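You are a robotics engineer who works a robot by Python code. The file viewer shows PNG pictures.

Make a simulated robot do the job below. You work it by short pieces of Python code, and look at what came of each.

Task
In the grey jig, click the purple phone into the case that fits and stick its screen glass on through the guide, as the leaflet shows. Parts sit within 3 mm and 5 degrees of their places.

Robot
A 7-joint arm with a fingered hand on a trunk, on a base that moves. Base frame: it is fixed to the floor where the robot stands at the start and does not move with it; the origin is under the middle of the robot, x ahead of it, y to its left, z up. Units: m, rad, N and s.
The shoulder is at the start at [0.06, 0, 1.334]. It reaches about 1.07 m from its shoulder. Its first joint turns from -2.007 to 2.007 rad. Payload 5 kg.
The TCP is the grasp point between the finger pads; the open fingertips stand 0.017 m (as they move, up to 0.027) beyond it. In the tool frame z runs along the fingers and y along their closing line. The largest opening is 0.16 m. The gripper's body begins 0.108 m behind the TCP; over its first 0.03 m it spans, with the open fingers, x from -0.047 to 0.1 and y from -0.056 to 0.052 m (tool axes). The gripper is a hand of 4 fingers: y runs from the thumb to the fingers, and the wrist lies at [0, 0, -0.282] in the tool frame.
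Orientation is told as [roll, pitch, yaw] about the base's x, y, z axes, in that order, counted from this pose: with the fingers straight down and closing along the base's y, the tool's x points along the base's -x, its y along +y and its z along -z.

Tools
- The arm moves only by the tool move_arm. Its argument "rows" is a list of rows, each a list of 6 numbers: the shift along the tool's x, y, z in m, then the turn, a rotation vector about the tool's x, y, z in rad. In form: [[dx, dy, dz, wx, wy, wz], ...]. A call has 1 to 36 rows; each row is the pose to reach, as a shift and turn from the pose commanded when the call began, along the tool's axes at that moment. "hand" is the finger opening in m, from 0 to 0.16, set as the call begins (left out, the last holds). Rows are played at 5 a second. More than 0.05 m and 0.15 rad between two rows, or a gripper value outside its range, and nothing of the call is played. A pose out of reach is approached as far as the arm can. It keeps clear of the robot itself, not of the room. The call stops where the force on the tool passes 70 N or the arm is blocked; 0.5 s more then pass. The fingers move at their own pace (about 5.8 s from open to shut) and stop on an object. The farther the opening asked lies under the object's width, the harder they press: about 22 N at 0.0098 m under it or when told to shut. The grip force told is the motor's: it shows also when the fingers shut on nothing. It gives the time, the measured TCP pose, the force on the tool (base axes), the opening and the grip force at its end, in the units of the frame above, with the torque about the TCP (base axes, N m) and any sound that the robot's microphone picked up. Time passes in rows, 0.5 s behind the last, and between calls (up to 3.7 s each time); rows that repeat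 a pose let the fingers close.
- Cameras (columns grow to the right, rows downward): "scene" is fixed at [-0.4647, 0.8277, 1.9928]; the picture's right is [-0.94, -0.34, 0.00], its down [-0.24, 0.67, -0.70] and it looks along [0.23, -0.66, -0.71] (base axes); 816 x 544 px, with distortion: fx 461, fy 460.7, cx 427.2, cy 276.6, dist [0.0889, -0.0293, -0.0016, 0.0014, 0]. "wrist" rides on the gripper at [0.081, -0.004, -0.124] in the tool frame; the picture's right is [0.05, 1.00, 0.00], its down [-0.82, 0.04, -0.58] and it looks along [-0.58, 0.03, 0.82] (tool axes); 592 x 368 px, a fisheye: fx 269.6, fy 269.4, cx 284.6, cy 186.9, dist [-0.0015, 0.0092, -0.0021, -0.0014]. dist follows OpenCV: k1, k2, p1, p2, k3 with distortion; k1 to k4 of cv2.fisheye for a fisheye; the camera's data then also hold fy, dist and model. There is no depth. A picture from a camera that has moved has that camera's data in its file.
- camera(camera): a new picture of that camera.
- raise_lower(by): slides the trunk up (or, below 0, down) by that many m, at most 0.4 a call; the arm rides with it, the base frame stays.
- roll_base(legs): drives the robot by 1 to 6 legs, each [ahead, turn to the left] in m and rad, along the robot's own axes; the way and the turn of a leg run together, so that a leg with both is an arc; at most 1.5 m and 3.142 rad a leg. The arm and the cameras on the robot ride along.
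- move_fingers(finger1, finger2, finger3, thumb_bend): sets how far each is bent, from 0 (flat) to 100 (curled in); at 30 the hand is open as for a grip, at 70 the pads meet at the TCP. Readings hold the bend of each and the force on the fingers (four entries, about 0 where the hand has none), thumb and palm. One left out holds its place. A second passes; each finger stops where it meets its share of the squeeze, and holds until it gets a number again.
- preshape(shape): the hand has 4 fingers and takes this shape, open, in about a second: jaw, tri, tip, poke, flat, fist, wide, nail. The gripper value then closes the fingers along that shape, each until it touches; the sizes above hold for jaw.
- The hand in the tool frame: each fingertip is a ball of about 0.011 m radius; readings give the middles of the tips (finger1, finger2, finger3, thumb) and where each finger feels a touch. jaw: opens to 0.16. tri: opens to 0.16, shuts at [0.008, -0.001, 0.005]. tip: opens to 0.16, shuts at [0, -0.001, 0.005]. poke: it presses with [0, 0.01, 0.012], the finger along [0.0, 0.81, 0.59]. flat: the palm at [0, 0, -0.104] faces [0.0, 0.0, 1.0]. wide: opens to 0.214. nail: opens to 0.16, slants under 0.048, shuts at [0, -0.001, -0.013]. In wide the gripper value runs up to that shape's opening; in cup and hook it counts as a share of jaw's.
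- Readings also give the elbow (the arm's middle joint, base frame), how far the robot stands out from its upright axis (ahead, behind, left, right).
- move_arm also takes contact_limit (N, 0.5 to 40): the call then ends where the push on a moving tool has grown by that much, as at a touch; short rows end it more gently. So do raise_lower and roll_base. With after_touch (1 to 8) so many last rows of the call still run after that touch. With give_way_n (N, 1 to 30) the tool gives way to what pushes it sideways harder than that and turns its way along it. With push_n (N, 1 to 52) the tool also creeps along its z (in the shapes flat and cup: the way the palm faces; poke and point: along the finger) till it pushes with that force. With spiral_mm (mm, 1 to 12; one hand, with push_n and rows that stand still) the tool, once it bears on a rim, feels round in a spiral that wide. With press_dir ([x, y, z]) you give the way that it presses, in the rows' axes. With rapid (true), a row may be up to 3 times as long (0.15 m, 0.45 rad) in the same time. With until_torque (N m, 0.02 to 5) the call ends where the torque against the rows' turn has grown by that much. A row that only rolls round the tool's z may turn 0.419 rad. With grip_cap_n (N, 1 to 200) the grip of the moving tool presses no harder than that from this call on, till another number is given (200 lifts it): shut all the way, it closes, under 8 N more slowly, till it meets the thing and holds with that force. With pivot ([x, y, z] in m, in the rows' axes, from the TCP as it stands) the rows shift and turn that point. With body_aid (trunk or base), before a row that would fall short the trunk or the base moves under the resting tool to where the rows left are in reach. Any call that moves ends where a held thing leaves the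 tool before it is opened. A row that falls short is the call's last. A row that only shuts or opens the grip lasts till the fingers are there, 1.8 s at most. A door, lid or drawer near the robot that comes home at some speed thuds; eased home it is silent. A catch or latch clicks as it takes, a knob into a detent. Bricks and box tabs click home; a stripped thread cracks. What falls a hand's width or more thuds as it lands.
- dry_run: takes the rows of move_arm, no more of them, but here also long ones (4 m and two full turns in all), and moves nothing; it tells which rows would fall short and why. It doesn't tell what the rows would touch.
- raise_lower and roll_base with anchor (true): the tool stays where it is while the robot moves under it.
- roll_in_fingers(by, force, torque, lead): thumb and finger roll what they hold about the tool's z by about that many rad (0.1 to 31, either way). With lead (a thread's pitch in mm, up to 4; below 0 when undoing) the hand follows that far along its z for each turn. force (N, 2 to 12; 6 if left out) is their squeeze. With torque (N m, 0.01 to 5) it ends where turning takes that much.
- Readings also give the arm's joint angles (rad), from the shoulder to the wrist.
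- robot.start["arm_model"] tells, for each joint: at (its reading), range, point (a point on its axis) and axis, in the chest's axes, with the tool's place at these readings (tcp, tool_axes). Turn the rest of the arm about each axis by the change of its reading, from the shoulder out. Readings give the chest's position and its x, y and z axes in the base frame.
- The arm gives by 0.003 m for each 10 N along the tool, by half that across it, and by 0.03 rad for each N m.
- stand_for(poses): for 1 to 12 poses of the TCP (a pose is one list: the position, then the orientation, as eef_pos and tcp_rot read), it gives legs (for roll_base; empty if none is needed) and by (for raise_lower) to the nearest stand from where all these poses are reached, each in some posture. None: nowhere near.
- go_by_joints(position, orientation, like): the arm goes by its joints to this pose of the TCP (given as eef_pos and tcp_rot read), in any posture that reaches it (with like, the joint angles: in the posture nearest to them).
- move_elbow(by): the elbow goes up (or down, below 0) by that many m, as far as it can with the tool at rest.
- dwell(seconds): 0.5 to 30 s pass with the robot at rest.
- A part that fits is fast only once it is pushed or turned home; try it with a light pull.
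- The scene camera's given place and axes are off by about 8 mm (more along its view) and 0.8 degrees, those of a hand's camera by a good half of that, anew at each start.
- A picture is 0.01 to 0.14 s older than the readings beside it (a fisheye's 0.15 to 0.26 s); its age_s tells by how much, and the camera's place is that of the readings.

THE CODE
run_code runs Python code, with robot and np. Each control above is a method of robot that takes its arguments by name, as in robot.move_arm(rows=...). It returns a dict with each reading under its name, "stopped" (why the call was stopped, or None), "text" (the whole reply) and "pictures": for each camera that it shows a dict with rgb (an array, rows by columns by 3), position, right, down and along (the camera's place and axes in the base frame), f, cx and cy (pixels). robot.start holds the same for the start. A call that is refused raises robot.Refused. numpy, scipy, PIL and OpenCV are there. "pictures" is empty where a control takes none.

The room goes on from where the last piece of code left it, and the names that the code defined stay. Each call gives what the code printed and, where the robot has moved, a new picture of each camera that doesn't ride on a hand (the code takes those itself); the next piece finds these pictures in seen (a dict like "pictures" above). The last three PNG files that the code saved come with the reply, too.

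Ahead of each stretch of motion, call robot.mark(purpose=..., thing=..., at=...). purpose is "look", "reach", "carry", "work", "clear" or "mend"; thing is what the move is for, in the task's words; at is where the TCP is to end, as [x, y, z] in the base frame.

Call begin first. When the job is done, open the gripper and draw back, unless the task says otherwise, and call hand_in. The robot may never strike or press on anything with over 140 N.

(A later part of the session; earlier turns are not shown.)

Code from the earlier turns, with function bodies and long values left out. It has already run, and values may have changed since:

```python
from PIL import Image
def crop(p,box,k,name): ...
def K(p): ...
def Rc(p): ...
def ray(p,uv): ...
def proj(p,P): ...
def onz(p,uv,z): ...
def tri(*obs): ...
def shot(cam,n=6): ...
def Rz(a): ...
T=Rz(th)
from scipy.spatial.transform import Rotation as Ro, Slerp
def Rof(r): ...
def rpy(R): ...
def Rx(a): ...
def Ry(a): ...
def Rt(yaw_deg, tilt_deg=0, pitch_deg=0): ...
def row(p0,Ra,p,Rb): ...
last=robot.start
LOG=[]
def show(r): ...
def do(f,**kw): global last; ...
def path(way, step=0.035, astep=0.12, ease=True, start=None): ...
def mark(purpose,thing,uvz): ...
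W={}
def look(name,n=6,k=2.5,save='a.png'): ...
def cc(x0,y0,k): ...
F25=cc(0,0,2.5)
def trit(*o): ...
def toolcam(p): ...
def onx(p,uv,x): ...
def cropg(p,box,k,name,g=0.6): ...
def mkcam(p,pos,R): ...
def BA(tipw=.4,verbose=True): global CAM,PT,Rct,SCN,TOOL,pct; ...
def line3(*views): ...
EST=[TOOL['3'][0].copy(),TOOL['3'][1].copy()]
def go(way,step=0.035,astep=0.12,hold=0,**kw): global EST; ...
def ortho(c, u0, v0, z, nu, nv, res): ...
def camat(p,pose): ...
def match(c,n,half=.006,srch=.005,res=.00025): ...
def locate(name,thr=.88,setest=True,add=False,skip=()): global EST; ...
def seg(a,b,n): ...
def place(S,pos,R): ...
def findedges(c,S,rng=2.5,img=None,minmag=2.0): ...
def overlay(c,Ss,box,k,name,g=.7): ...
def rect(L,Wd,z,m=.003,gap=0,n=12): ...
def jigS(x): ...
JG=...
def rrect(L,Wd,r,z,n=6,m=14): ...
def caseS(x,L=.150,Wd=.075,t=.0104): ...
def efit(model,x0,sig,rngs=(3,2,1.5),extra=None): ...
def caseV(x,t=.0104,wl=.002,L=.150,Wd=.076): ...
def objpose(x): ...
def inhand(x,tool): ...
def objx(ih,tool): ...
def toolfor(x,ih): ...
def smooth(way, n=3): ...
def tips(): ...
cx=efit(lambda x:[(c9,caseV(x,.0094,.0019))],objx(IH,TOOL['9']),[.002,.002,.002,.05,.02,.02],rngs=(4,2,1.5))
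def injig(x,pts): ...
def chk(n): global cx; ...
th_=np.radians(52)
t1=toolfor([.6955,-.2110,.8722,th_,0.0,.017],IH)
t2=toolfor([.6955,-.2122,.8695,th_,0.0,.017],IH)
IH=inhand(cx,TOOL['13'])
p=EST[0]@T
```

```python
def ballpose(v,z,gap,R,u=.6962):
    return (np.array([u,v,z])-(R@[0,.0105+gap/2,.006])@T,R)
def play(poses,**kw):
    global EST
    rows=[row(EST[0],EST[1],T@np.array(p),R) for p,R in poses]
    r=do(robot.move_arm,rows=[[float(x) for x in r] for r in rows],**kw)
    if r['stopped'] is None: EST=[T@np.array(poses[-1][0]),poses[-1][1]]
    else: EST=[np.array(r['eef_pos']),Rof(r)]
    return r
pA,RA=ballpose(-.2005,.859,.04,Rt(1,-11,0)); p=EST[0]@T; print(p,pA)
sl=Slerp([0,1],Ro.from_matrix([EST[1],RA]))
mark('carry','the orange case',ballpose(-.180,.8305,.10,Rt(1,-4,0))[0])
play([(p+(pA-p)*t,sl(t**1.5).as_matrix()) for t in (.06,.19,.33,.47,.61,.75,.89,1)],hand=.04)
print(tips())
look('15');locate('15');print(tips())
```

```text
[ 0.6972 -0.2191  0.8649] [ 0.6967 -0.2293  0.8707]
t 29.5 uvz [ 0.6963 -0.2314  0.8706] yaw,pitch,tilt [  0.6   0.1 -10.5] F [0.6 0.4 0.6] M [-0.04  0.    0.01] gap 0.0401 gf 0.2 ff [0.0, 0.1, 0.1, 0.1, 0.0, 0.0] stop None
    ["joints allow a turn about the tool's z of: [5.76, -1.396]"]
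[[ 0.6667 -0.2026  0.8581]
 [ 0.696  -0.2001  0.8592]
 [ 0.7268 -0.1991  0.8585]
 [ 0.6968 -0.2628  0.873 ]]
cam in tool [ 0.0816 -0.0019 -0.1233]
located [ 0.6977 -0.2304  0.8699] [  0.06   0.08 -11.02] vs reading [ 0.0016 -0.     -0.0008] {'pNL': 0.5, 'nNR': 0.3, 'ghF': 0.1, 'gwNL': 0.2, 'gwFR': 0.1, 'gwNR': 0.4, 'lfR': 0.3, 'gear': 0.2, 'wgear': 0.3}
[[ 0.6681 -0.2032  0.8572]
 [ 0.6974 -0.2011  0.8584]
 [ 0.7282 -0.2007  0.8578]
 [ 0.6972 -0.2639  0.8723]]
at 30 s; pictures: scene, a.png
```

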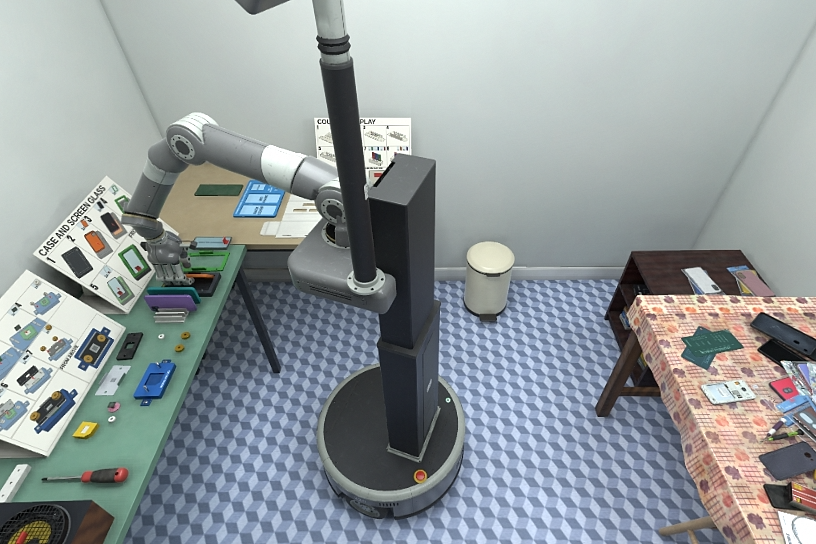

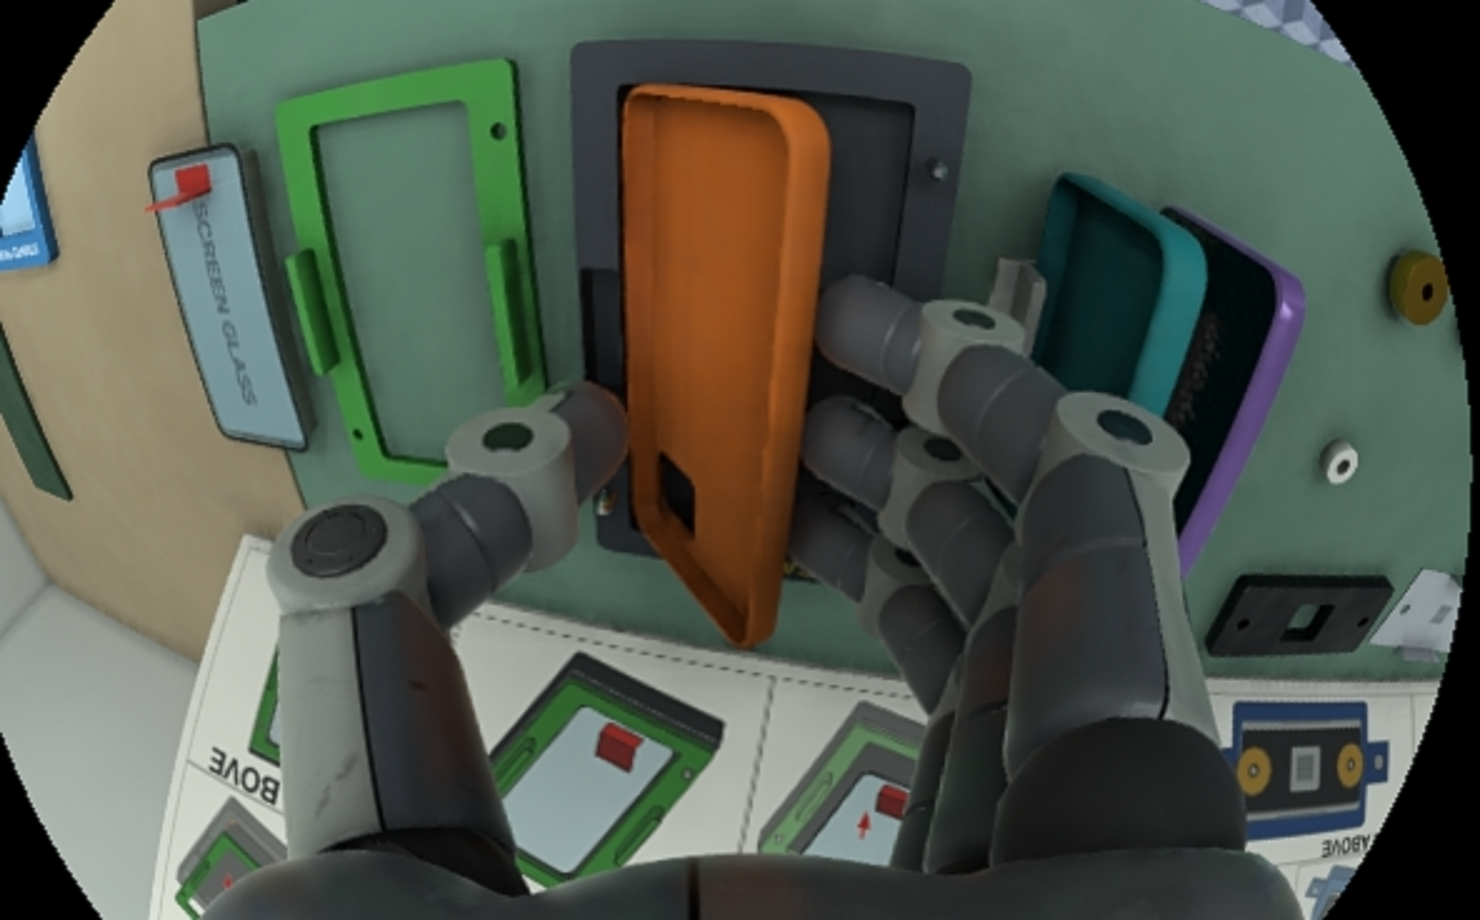

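```python
ps=[]
for i in range(1,12):
    t=i/11; g=min(.1,.04+.0276*.2*i)
    ps.append(ballpose(-.2011+.0098*t,.8584-.0035*t-.005*t*t,g,Rt(.1+.7*t,-11+6.5*t,0),u=.6972))
for v,z in [(-.1895,.847),(-.1875,.8435),(-.1858,.840),(-.1845,.8365),(-.1833,.8335),(-.1822,.8318),(-.1805,.8315),(-.179,.8315)]:
    ps.append(ballpose(v,z,.1,Rt(.9,-4,0),u=.6972))
play(ps,hand=.10)
look('16');locate('16');print(tips())
```

```text
t 33.6 uvz [ 0.697  -0.2402  0.8421] yaw,pitch,tilt [ 1.  -0.  -3.9] F [-0.5 -0.   0.7] M [0.   0.   0.03] gap 0.0997 gf 0.1 ff [0.0, 0.1, 0.0, 0.0, 0.1, 0.1] stop None
    ["joints allow a turn about the tool's z of: [5.76, -1.222]"]
cam in tool [ 0.0824 -0.0032 -0.1239]
located [ 0.6978 -0.2397  0.8415] [ 1.04  0.04 -3.9 ] vs reading [ 0.0014 -0.0001 -0.0011] {'nFR': 0.3, 'nNR': 0.5, 'ghN': 0.2, 'ghF': 0.1, 'gwNR': 0.1, 'lfR': 0.2, 'gear': 0.2, 'wgear': 0.4}
[[ 0.6674 -0.1811  0.8305]
 [ 0.6967 -0.1796  0.8306]
 [ 0.7263 -0.1797  0.8314]
 [ 0.699  -0.3019  0.8419]]
at 34 s; pictures: scene, a.png
```

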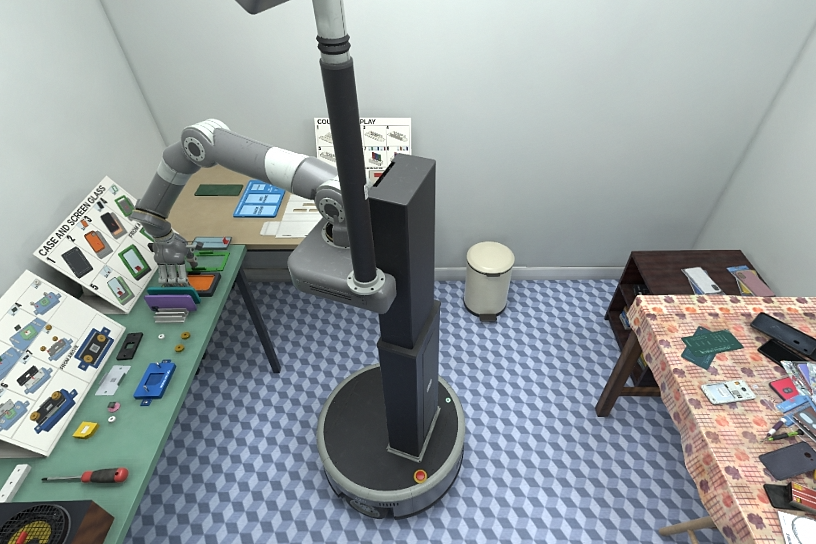

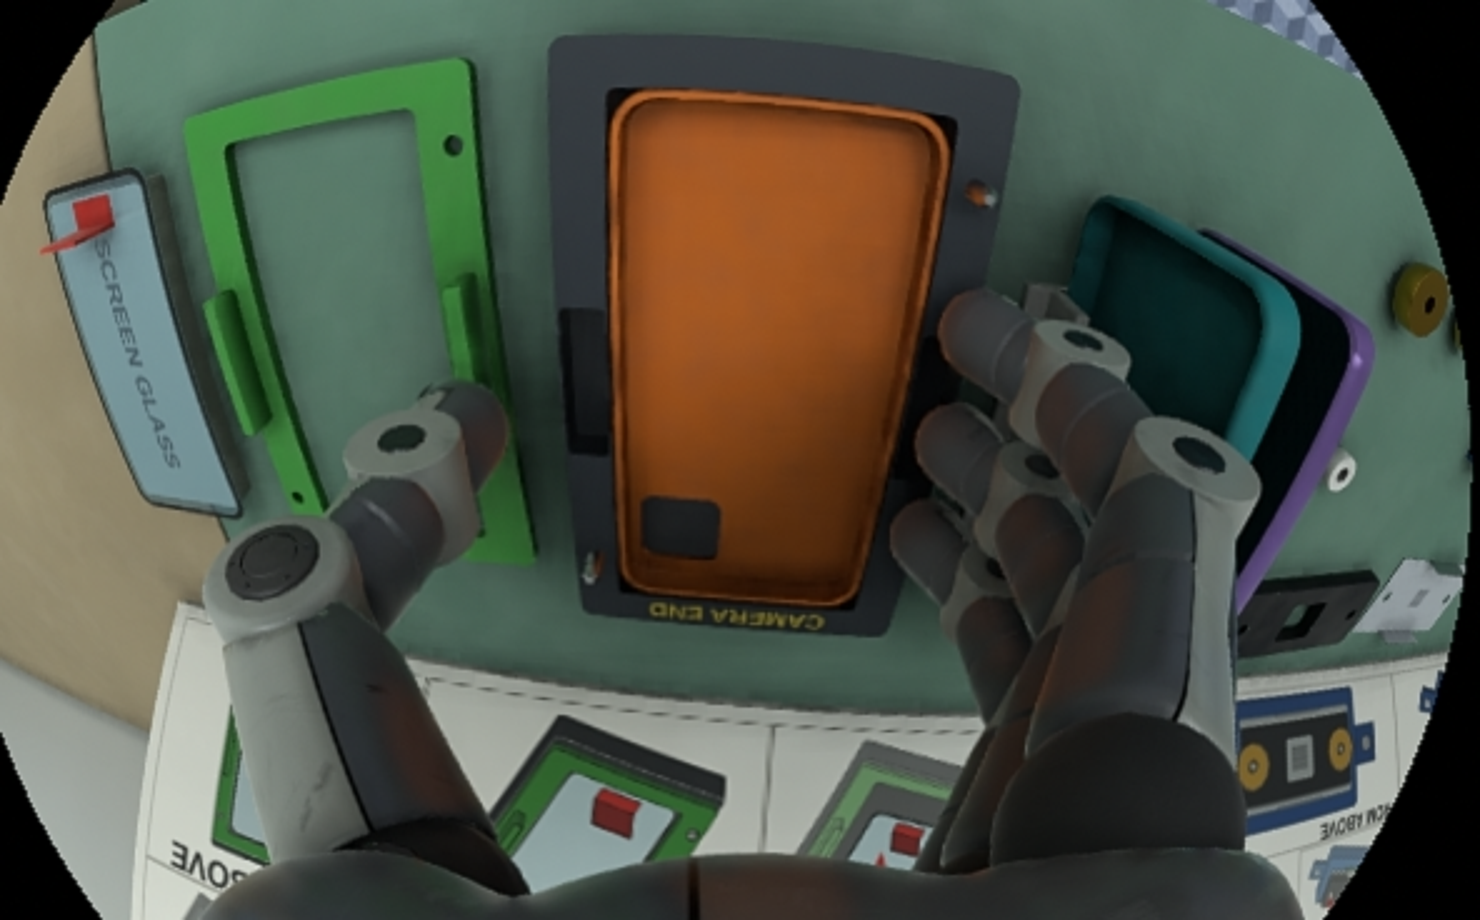

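```python
c16=CAM['16']
j=efit(lambda x:[(c16,jigS(np.r_[x,JG[4:]]))],JG[:4],[.002,.002,.002,.01])
def orthosave(c,u0,v0,z,su,sv,res,name,g=.7):
    im=ortho(c,u0,v0,z,int(su/res),int(sv/res),res); Image.fromarray((255*(im.clip(0,255)/255)**g).astype(np.uint8)).save(name)
cropg(c16,(215,5,415,135),7,'a.png',.7)
cropg(c16,(215,150,385,265),8,'b.png',.7)
CS=efit(lambda x:[(c16,place(rect(x[4],x[5],0,.014,n=14),x[:3],Rz(x[3])))],np.r_[j,.1504,.0764],[.002,.002,.00001,.01,.002,.002],rngs=(1.5,1.2))
CI=efit(lambda x:[(c16,place(rect(x[4],x[5],0,.014,n=14),x[:3],Rz(x[3])))],np.r_[CS[:4],CS[4]-.004,CS[5]-.004],[.002,.002,.00001,.01,.002,.002],rngs=(1.5,1.2))
```

```text
fit [ 0.6965 -0.2298  0.82    0.0178] n 97 med 0.26 inl 0.68
fit [ 0.6959 -0.2297  0.82    0.0183  0.1494  0.0753] n 68 med 0.18 inl 1.0
fit [ 0.6956 -0.2297  0.82    0.0172  0.1455  0.0716] n 63 med 0.17 inl 1.0
at 34 s; pictures: a.png, b.png
```

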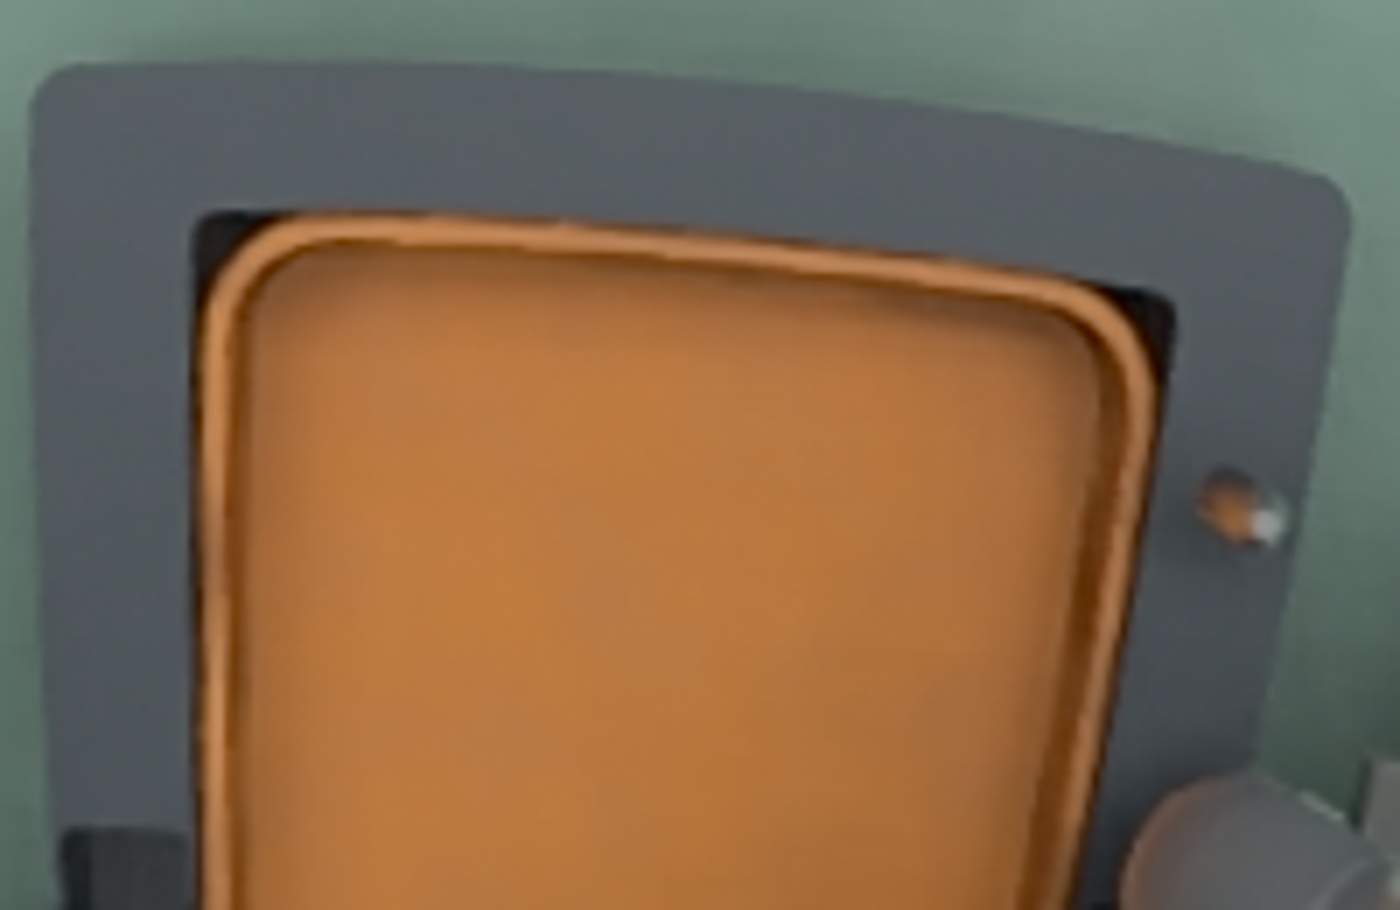

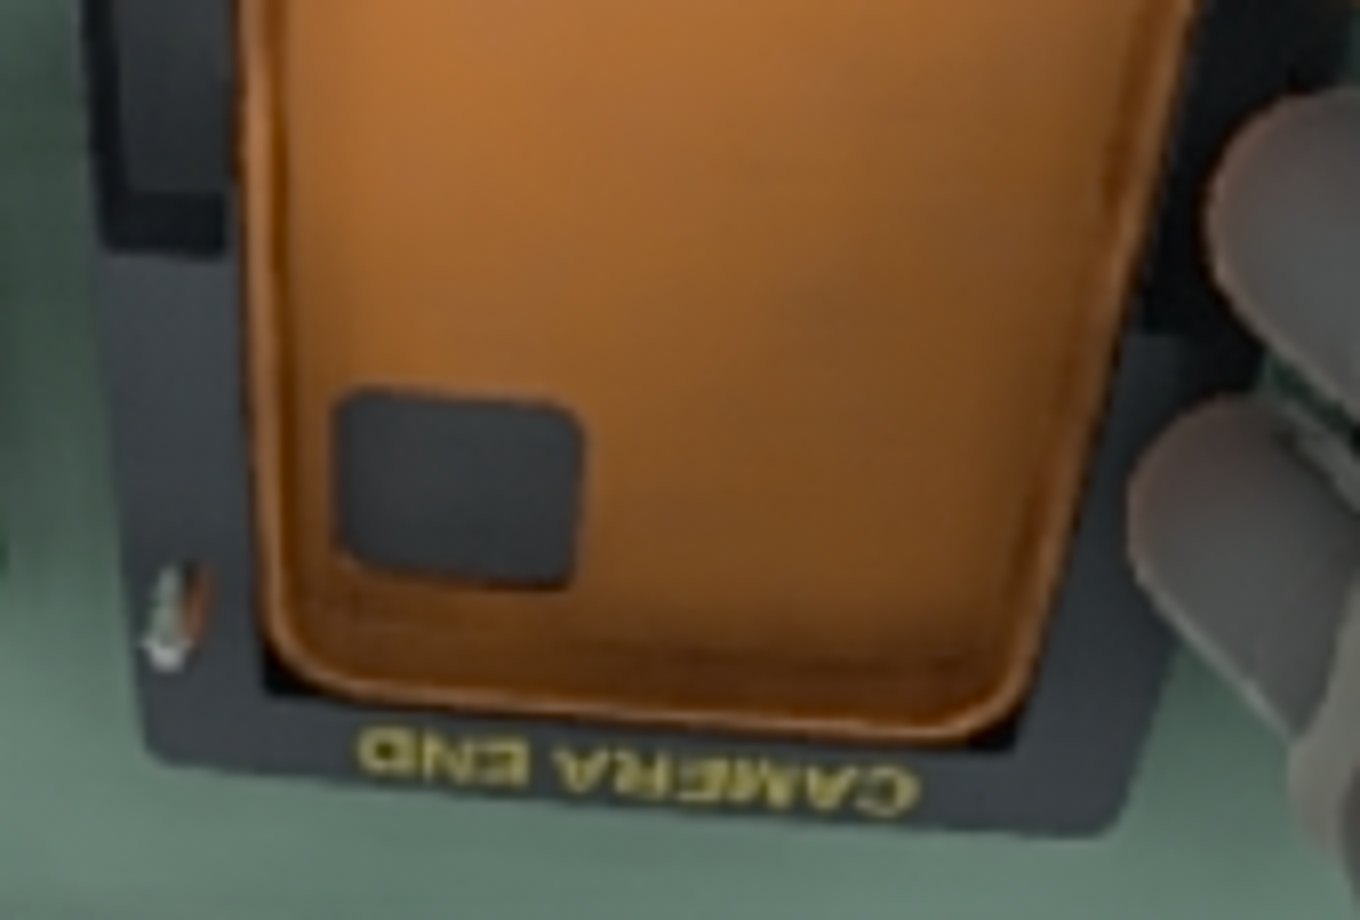

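```python
def edgeu(views,v0,z0,sz=.002,u0=.645,u1=.70,rngs=(2.5,1.5)):
    return efit(lambda x:[(CAM[v],place(seg([u0-.7,0,0],[u1-.7,0,0],20),[.7,x[0],x[1]],Rz(x[2]))) for v in views],[v0,z0,.017],[.003,sz,.004],rngs=rngs)
for v in ('2','3','4','5'):
    print(v,'phone front/back, teal back')
    edgeu([v],-.115,.877,1e-6);edgeu([v],-.1075,.877,1e-6);edgeu([v],-.1365,.8815,1e-6)
cropg(W['3'],(190,20,310,170),9,'a.png',.6)
cropg(W['5'],(180,20,300,170),9,'b.png',.6)
cropg(W['7'],(360,50,510,230),7,'c.png',.6)
```

```text
2 phone front/back, teal back
fit [-0.1139  0.877   0.0146] n 20 med 0.19 inl 0.95
fit [-0.1094  0.877   0.0169] n 20 med 0.06 inl 1.0
fit [-0.1363  0.8815  0.0164] n 19 med 0.12 inl 1.0
3 phone front/back, teal back
fit [-0.1151  0.877   0.0165] n 20 med 0.07 inl 1.0
fit [-0.1071  0.877   0.016 ] n 20 med 0.12 inl 1.0
fit [-0.1361  0.8815  0.0152] n 20 med 0.12 inl 1.0
4 phone front/back, teal back
fit [-0.1152  0.877   0.0173] n 20 med 0.06 inl 1.0
fit [-0.1076  0.877   0.0157] n 19 med 0.31 inl 0.84
fit [-0.1362  0.8815  0.0158] n 20 med 0.12 inl 1.0
5 phone front/back, teal back
fit [-0.1149  0.877   0.0163] n 20 med 0.12 inl 1.0
fit [-0.1068  0.877   0.0205] n 19 med 0.44 inl 0.68
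fit [-0.1357  0.8815  0.016 ] n 20 med 0.11 inl 1.0
at 34 s; pictures: a.png, b.png, c.png
```

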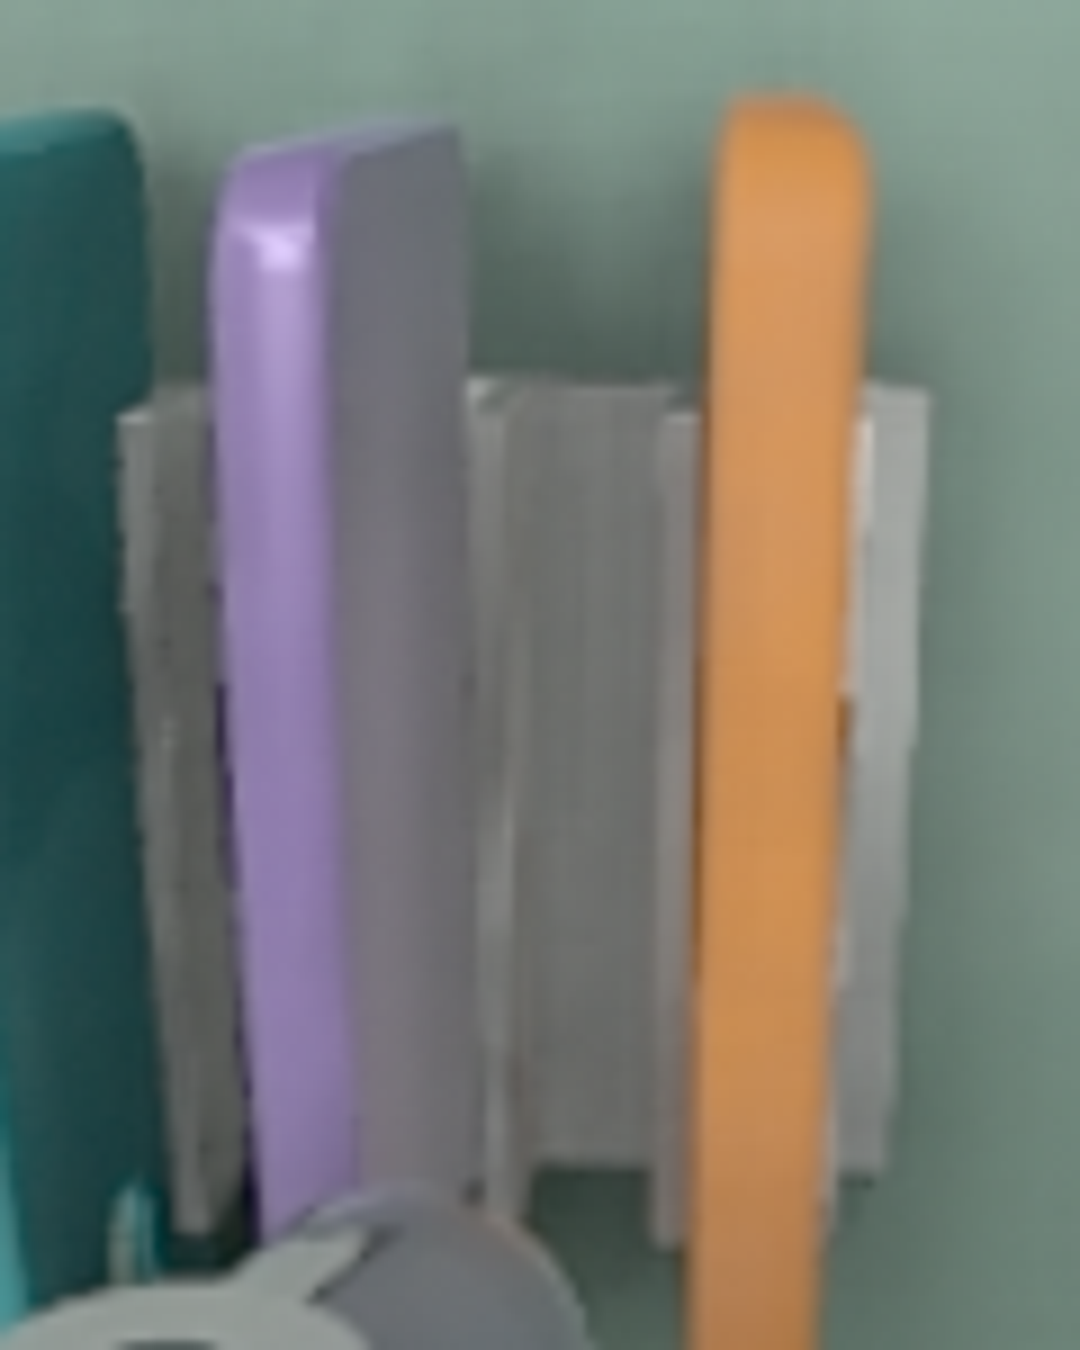

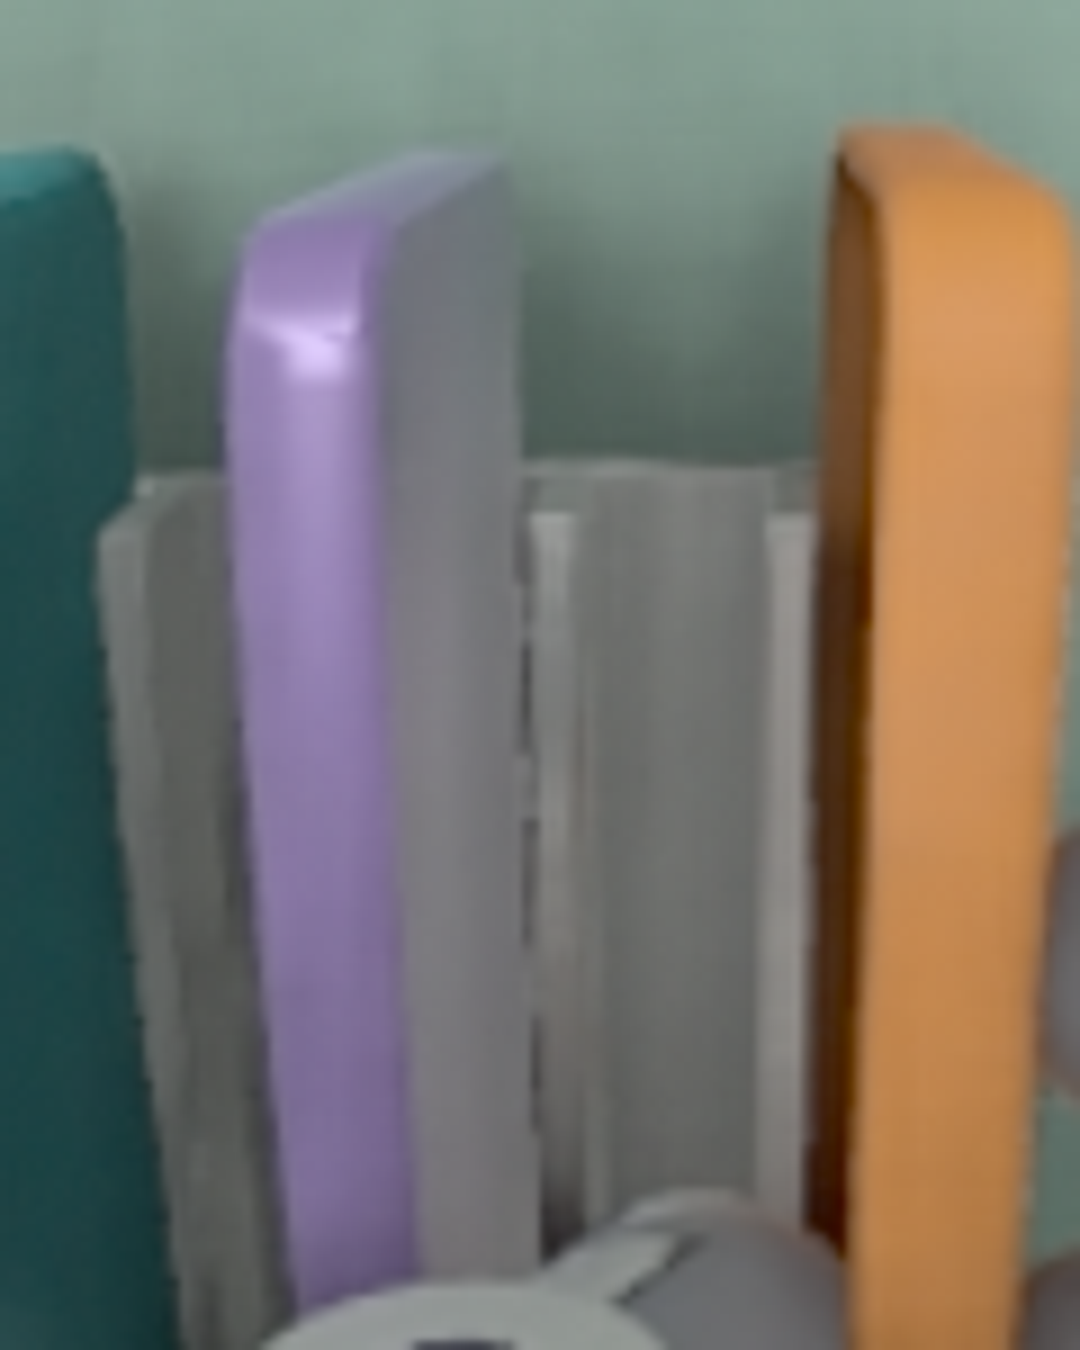

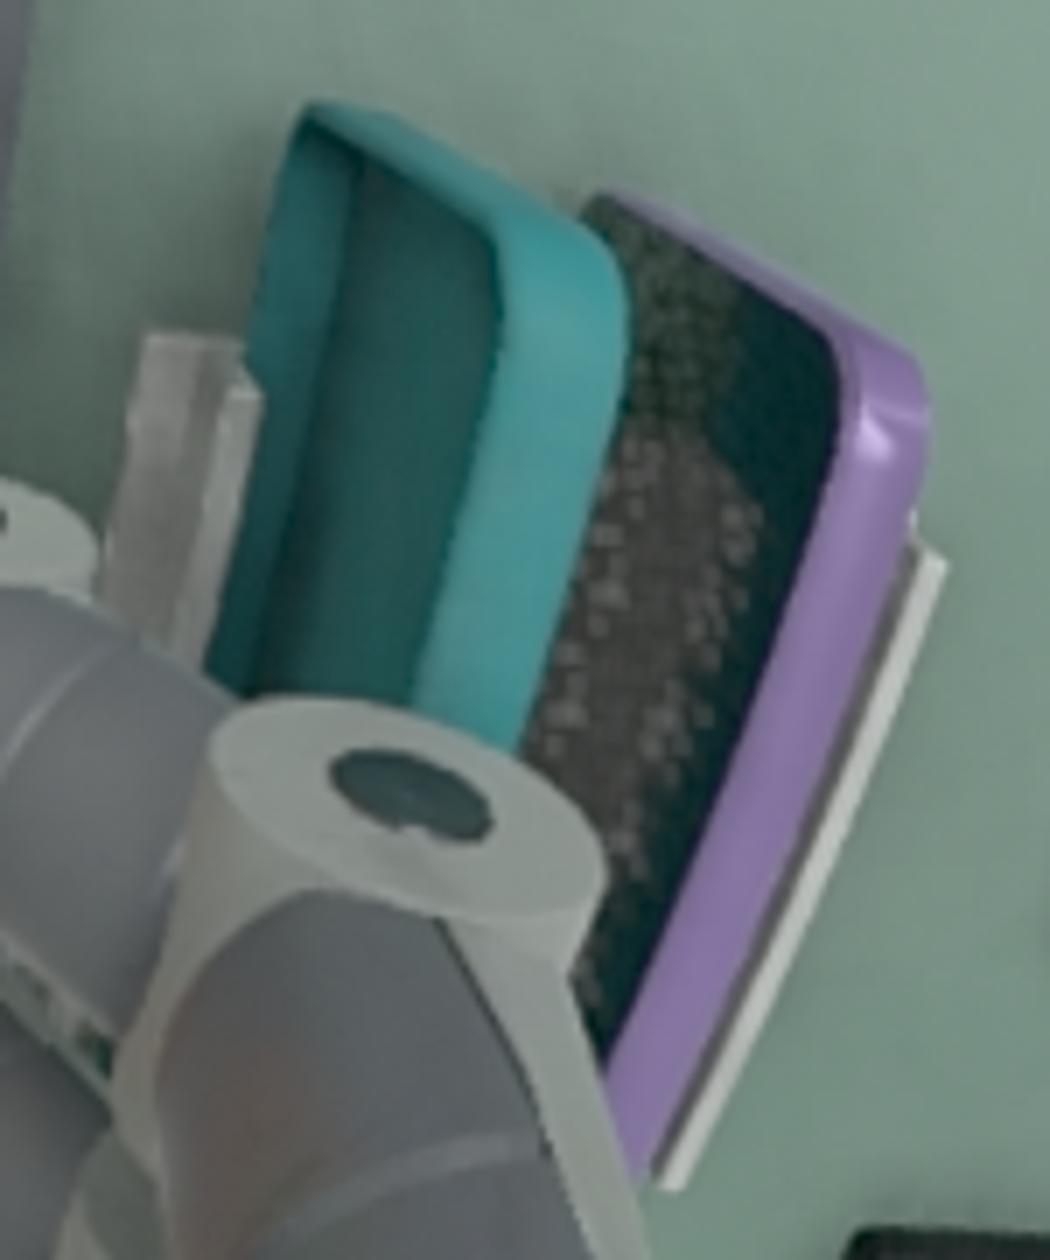

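```python
for r in LOG[3:7]: print(r['time_s'],r['fingertips'],r.get('touch'),r['bend'])
cropg(W['16'],(70,140,220,290),8,'a.png',.7)
cropg(W['4'],(180,140,290,240),11,'b.png',.7)
mc=mkcam(W['16'],pct,Rct)
print(onx(mc,[F25(1083,342),F25(1199,455)],.042),onx(mc,[F25(401,437),F25(272,563)],.0138),last['fingertips'])
for v in ('3','4','5'):
    edgeu([v],-.0783,.8815,1e-6,u1=.68);edgeu([v],-.068,.8815,1e-6,u1=.66)
```

```text
10.8 [[0.0304, 0.0179, 0.007], [0.0004, 0.0204, 0.0068], [-0.0295, 0.0203, 0.0058], [0.0004, -0.0184, 0.0029]] None [66.0, 65.0, 65.0, 66.0]
12.1 [[0.0299, 0.0188, 0.0061], [0.0003, 0.0198, 0.0067], [-0.0298, 0.0201, 0.0065], [-0.0012, -0.0221, 0.004]] [None, None, None, [-0.0004, -0.0367, 0.0031]] [66.0, 65.0, 65.0, 65.0]
13.9 [[0.0303, 0.0115, 0.006], [0.0001, 0.0118, 0.0057], [-0.0301, 0.0118, 0.0053], [-0.0004, -0.0163, 0.004]] [[0.03, 0.0028, 0.0056], [0.0007, 0.0027, 0.0061], [-0.0302, 0.0028, 0.006], [0.0, -0.0067, 0.0006]] [69.0, 69.0, 69.0, 68.0]
16.1 [[0.0311, 0.0095, 0.0062], [0.0008, 0.0096, 0.0054], [-0.0302, 0.0095, 0.0058], [0.0, -0.0133, 0.0026]] [[0.0296, 0.0023, 0.0022], [0.0007, 0.0023, 0.0018], [-0.03, 0.0014, 0.0015], [0.0, -0.0052, 0.0014]] [70.0, 70.0, 70.0, 69.0]
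[[ 0.042   0.0699 -0.0208]
 [ 0.042   0.0724 -0.0593]] [[ 0.0138 -0.0643 -0.0221]
 [ 0.0138 -0.0744 -0.061 ]] [[0.0293, 0.0598, 0.007], [0.0, 0.0607, 0.0068], [-0.0296, 0.0601, 0.006], [-0.0001, -0.0621, 0.0038]]
fit [-0.0781  0.8815  0.0188] n 20 med 0.13 inl 1.0
fit [-0.0682  0.8815  0.0163] n 20 med 0.13 inl 1.0
fit [-0.0785  0.8815  0.0158] n 20 med 0.12 inl 1.0
fit [-0.0683  0.8815  0.0169] n 20 med 0.13 inl 1.0
fit [-0.0791  0.8815  0.0198] n 20 med 0.13 inl 1.0
fit [-0.069   0.8815  0.017 ] n 20 med 0.11 inl 1.0
at 34 s; pictures: a.png, b.png
```

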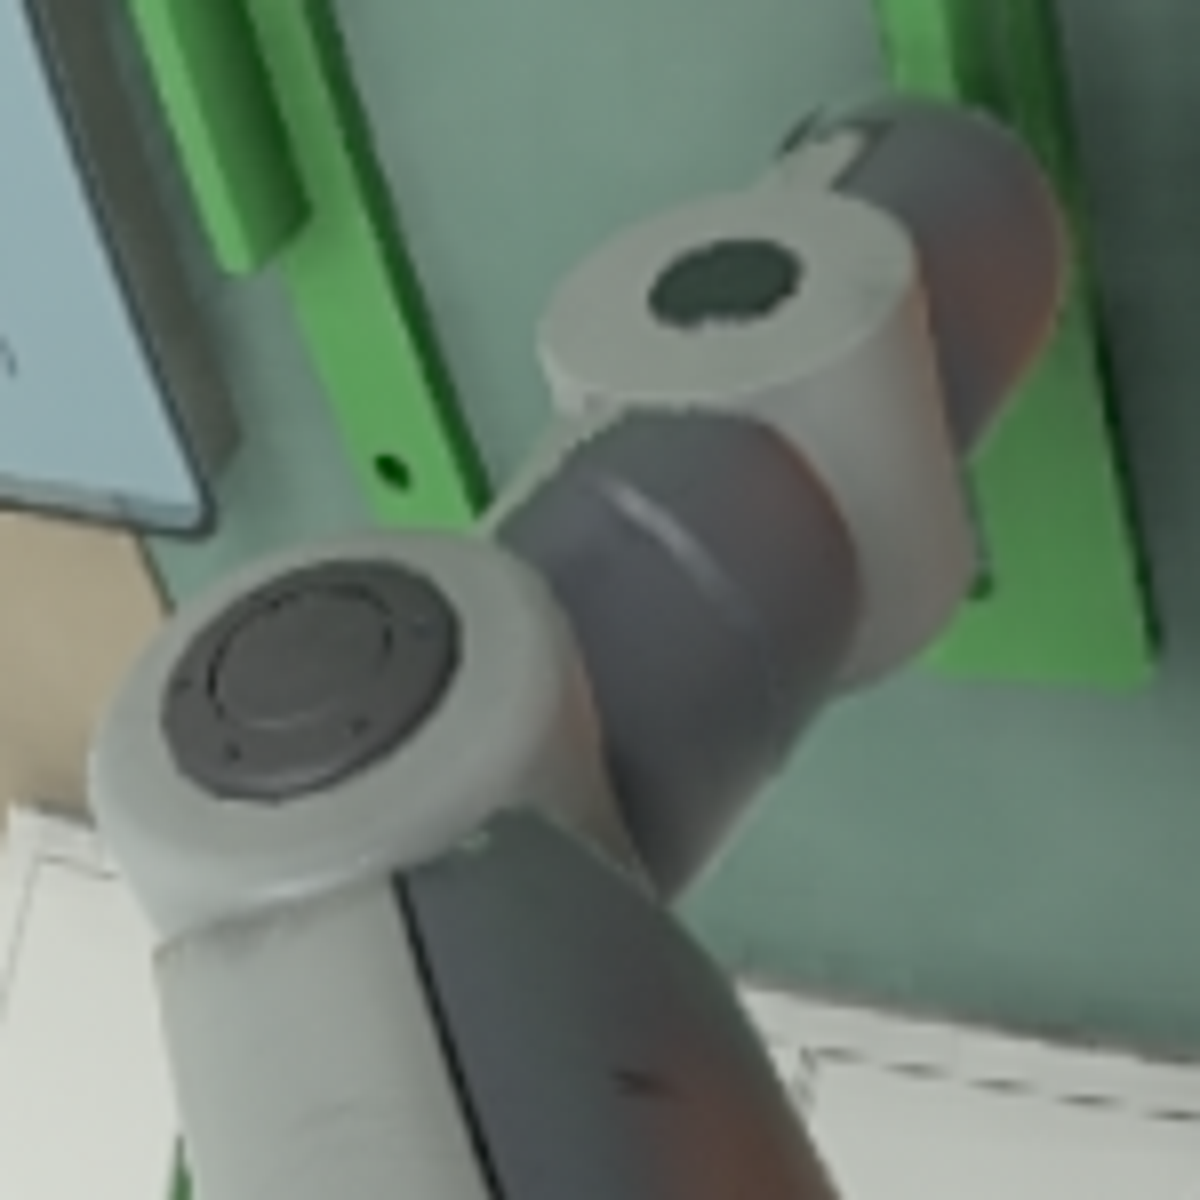

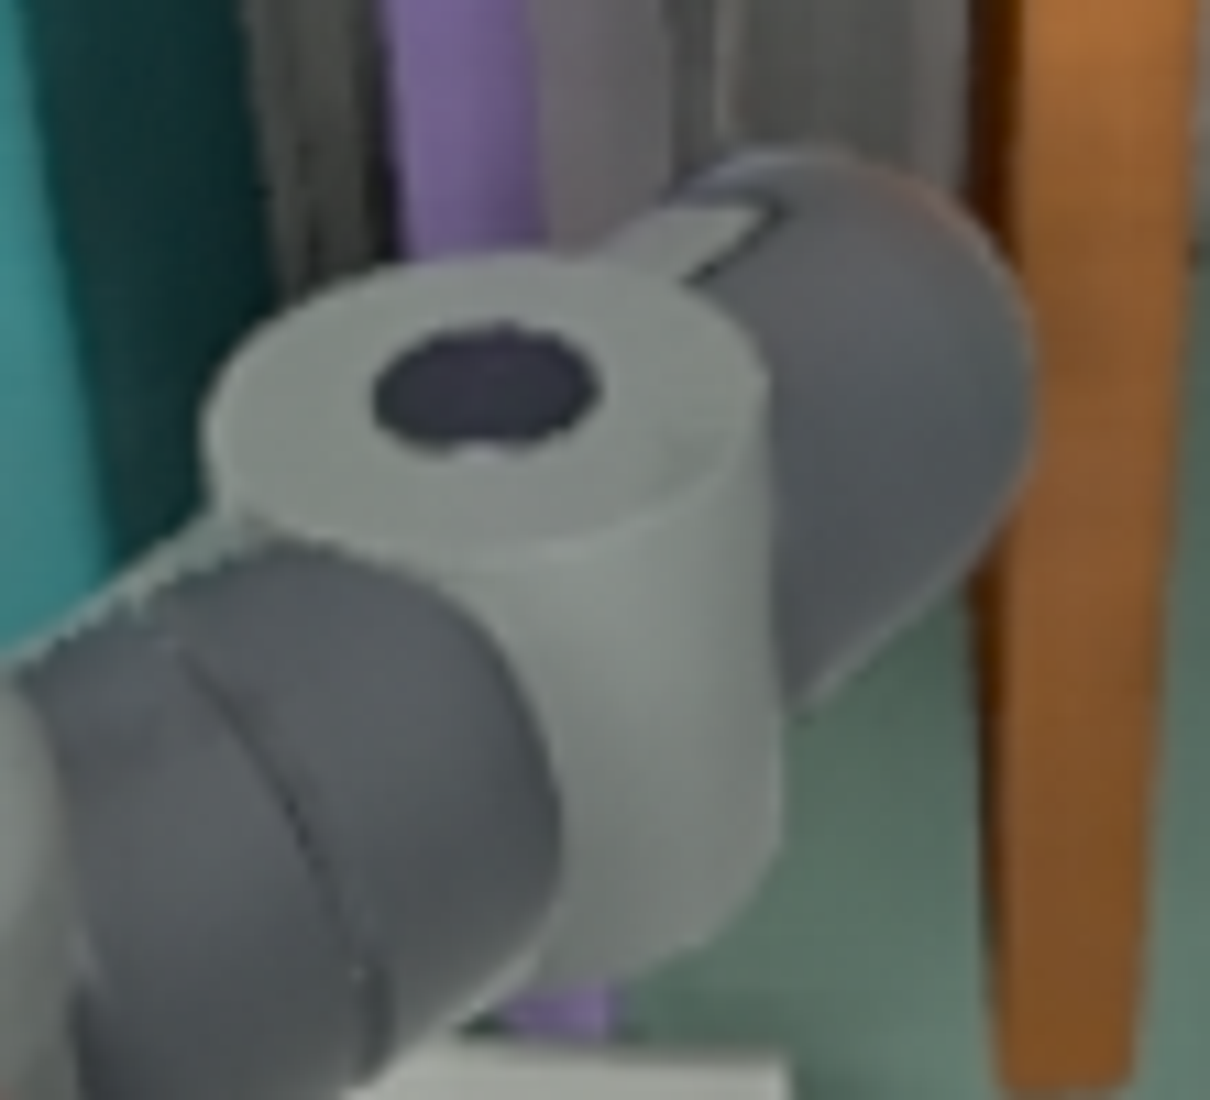

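```python
def thumbpose(v,z,gap,R,u=.7047):
    return (np.array([u,v,z])-(R@[0,-.012-gap/2,.004])@T,R)
tg=thumbpose(-.1243,.896,.012,Rt(1,-13))
mark('reach','the purple phone',thumbpose(-.123,.873,.012,Rt(1,-13))[0])
go(smooth([([.699,-.235,.912],Rt(1,-6)),([.704,-.14,.920],Rt(1,-12)),tg]),step=.012,hand=.012)
look('17');c=locate('17');print(tips())
edgeu(['17'],-.115,.877,1e-6,u1=.68);edgeu(['17'],-.1075,.877,1e-6,u1=.66);edgeu(['17'],-.1365,.8815,1e-6,u1=.68)
```

```text
t 37.6 uvz [ 0.7019 -0.1058  0.897 ] yaw,pitch,tilt [  1.1  -0.1 -12.6] F [-0.4 -0.4  0.5] M [ 0.    0.   -0.01] gap 0.0122 gf 0.0 ff [0.1, 0.0, 0.1, 0.0, 0.0, 0.0] stop None
    ["joints allow a turn about the tool's z of: [5.585, -1.571]"]
cam in tool [ 0.0803 -0.003  -0.1224]
located [ 0.7036 -0.106   0.8982] [  0.96   0.11 -12.6 ] vs reading [ 0.0014 -0.0006  0.0016] {'nFR': 0.4, 'nNR': 0.3, 'ghN': 0.1, 'ghF': 0.1, 'gwNL': 0.2, 'gwFL': 0.7, 'gwFR': 0.0, 'gwNR': 0.3, 'lfL': 0.0, 'lfR': 0.4, 'gear': 0.2}
[[ 0.6735 -0.0925  0.8892]
 [ 0.7031 -0.091   0.8893]
 [ 0.7331 -0.0904  0.8886]
 [ 0.704  -0.1254  0.8982]]
fit [-0.1149  0.877   0.0181] n 20 med 0.13 inl 1.0
fit [-0.1078  0.877   0.0167] n 20 med 0.11 inl 1.0
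fit [-0.1356  0.8815  0.0155] n 20 med 0.24 inl 1.0
at 38 s; pictures: scene, a.png
```

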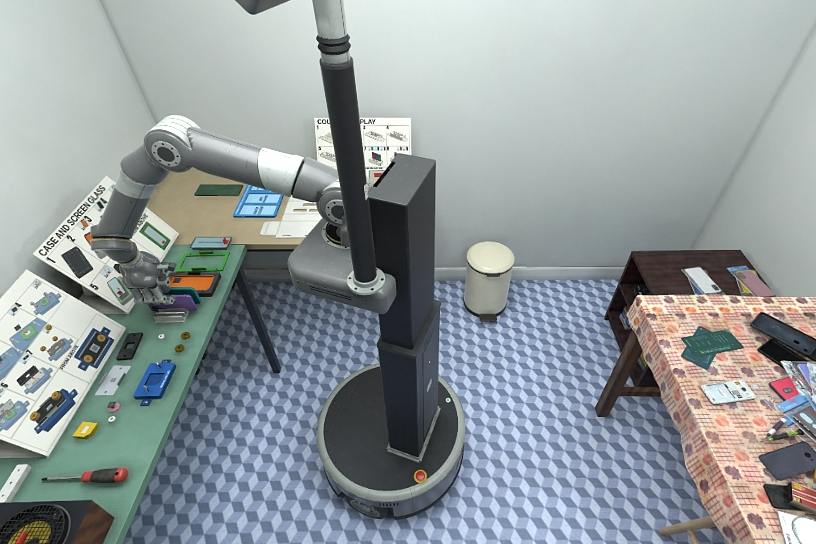

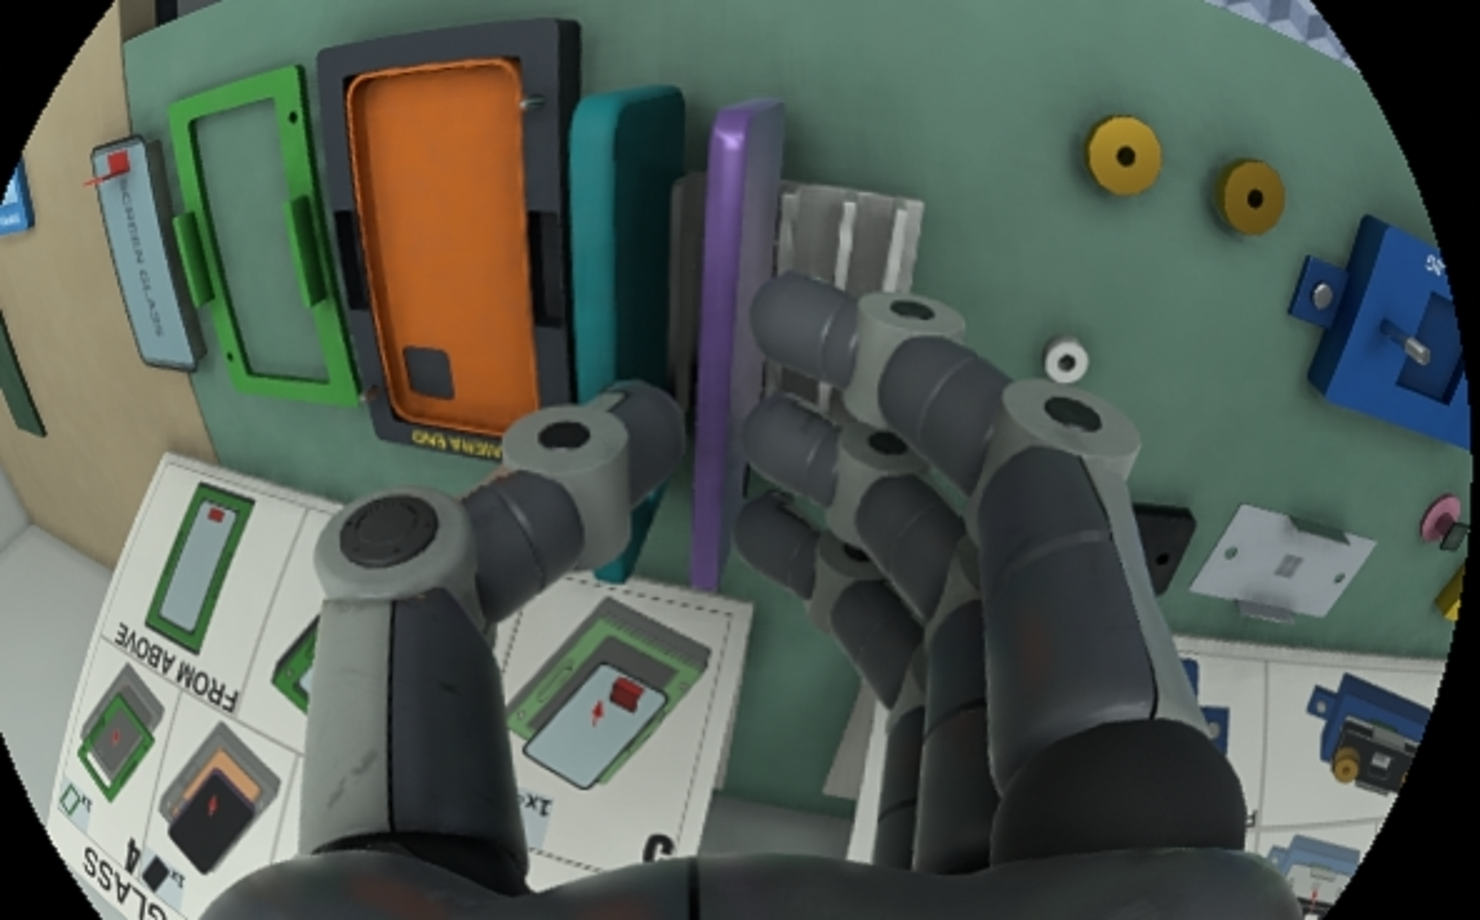

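```python
print(onz(c,[F25(855,215),F25(895,220)],.822)@T)
cropg(W['17'],(260,30,380,130),10,'b.png',.8)
r=go([thumbpose(-.1232,.884,.012,Rt(1,-13)),thumbpose(-.1232,.879,.012,Rt(1,-13)),thumbpose(-.1225,.872,.012,Rt(1,-13))],step=.004,contact_limit=5)
look('18');c=locate('18');print(tips())
edgeu(['18'],-.1125,.877,1e-6,u1=.68,rngs=(5,2));edgeu(['18'],-.139,.8815,1e-6,u1=.68,rngs=(5,2))
```

```text
[[ 0.6633 -0.082   0.822 ]
 [ 0.6627 -0.0698  0.822 ]]
t 39.6 uvz [ 0.7035 -0.1041  0.8718] yaw,pitch,tilt [  1.1  -0.1 -13. ] F [-0.1  0.7 -0.4] M [ 0.01  0.01 -0.02] gap 0.0122 gf 0.1 ff [0.0, 0.0, 0.0, 0.0, 0.0, 0.0] stop None
    ["joints allow a turn about the tool's z of: [5.585, -1.745]"]
cam in tool [ 0.0818 -0.0021 -0.1216]
located [ 0.7045 -0.1032  0.8722] [  0.98   0.11 -13.08] vs reading [0.0015 0.0001 0.0012] {'ghN': 0.3, 'ghF': 0.0, 'gwNL': 0.3, 'gwFL': 0.7, 'gwFR': 0.2, 'gwNR': 0.5, 'lfL': 0.1, 'lfR': 0.3, 'gear': 0.1}
[[ 0.6744 -0.0898  0.8631]
 [ 0.704  -0.0883  0.8632]
 [ 0.734  -0.0877  0.8625]
 [ 0.7049 -0.1226  0.8723]]
fit [-0.1136  0.877   0.0184] n 20 med 0.17 inl 0.95
fit [-0.1383  0.8815  0.0157] n 20 med 0.19 inl 1.0
at 40 s; pictures: scene, b.png, a.png
```

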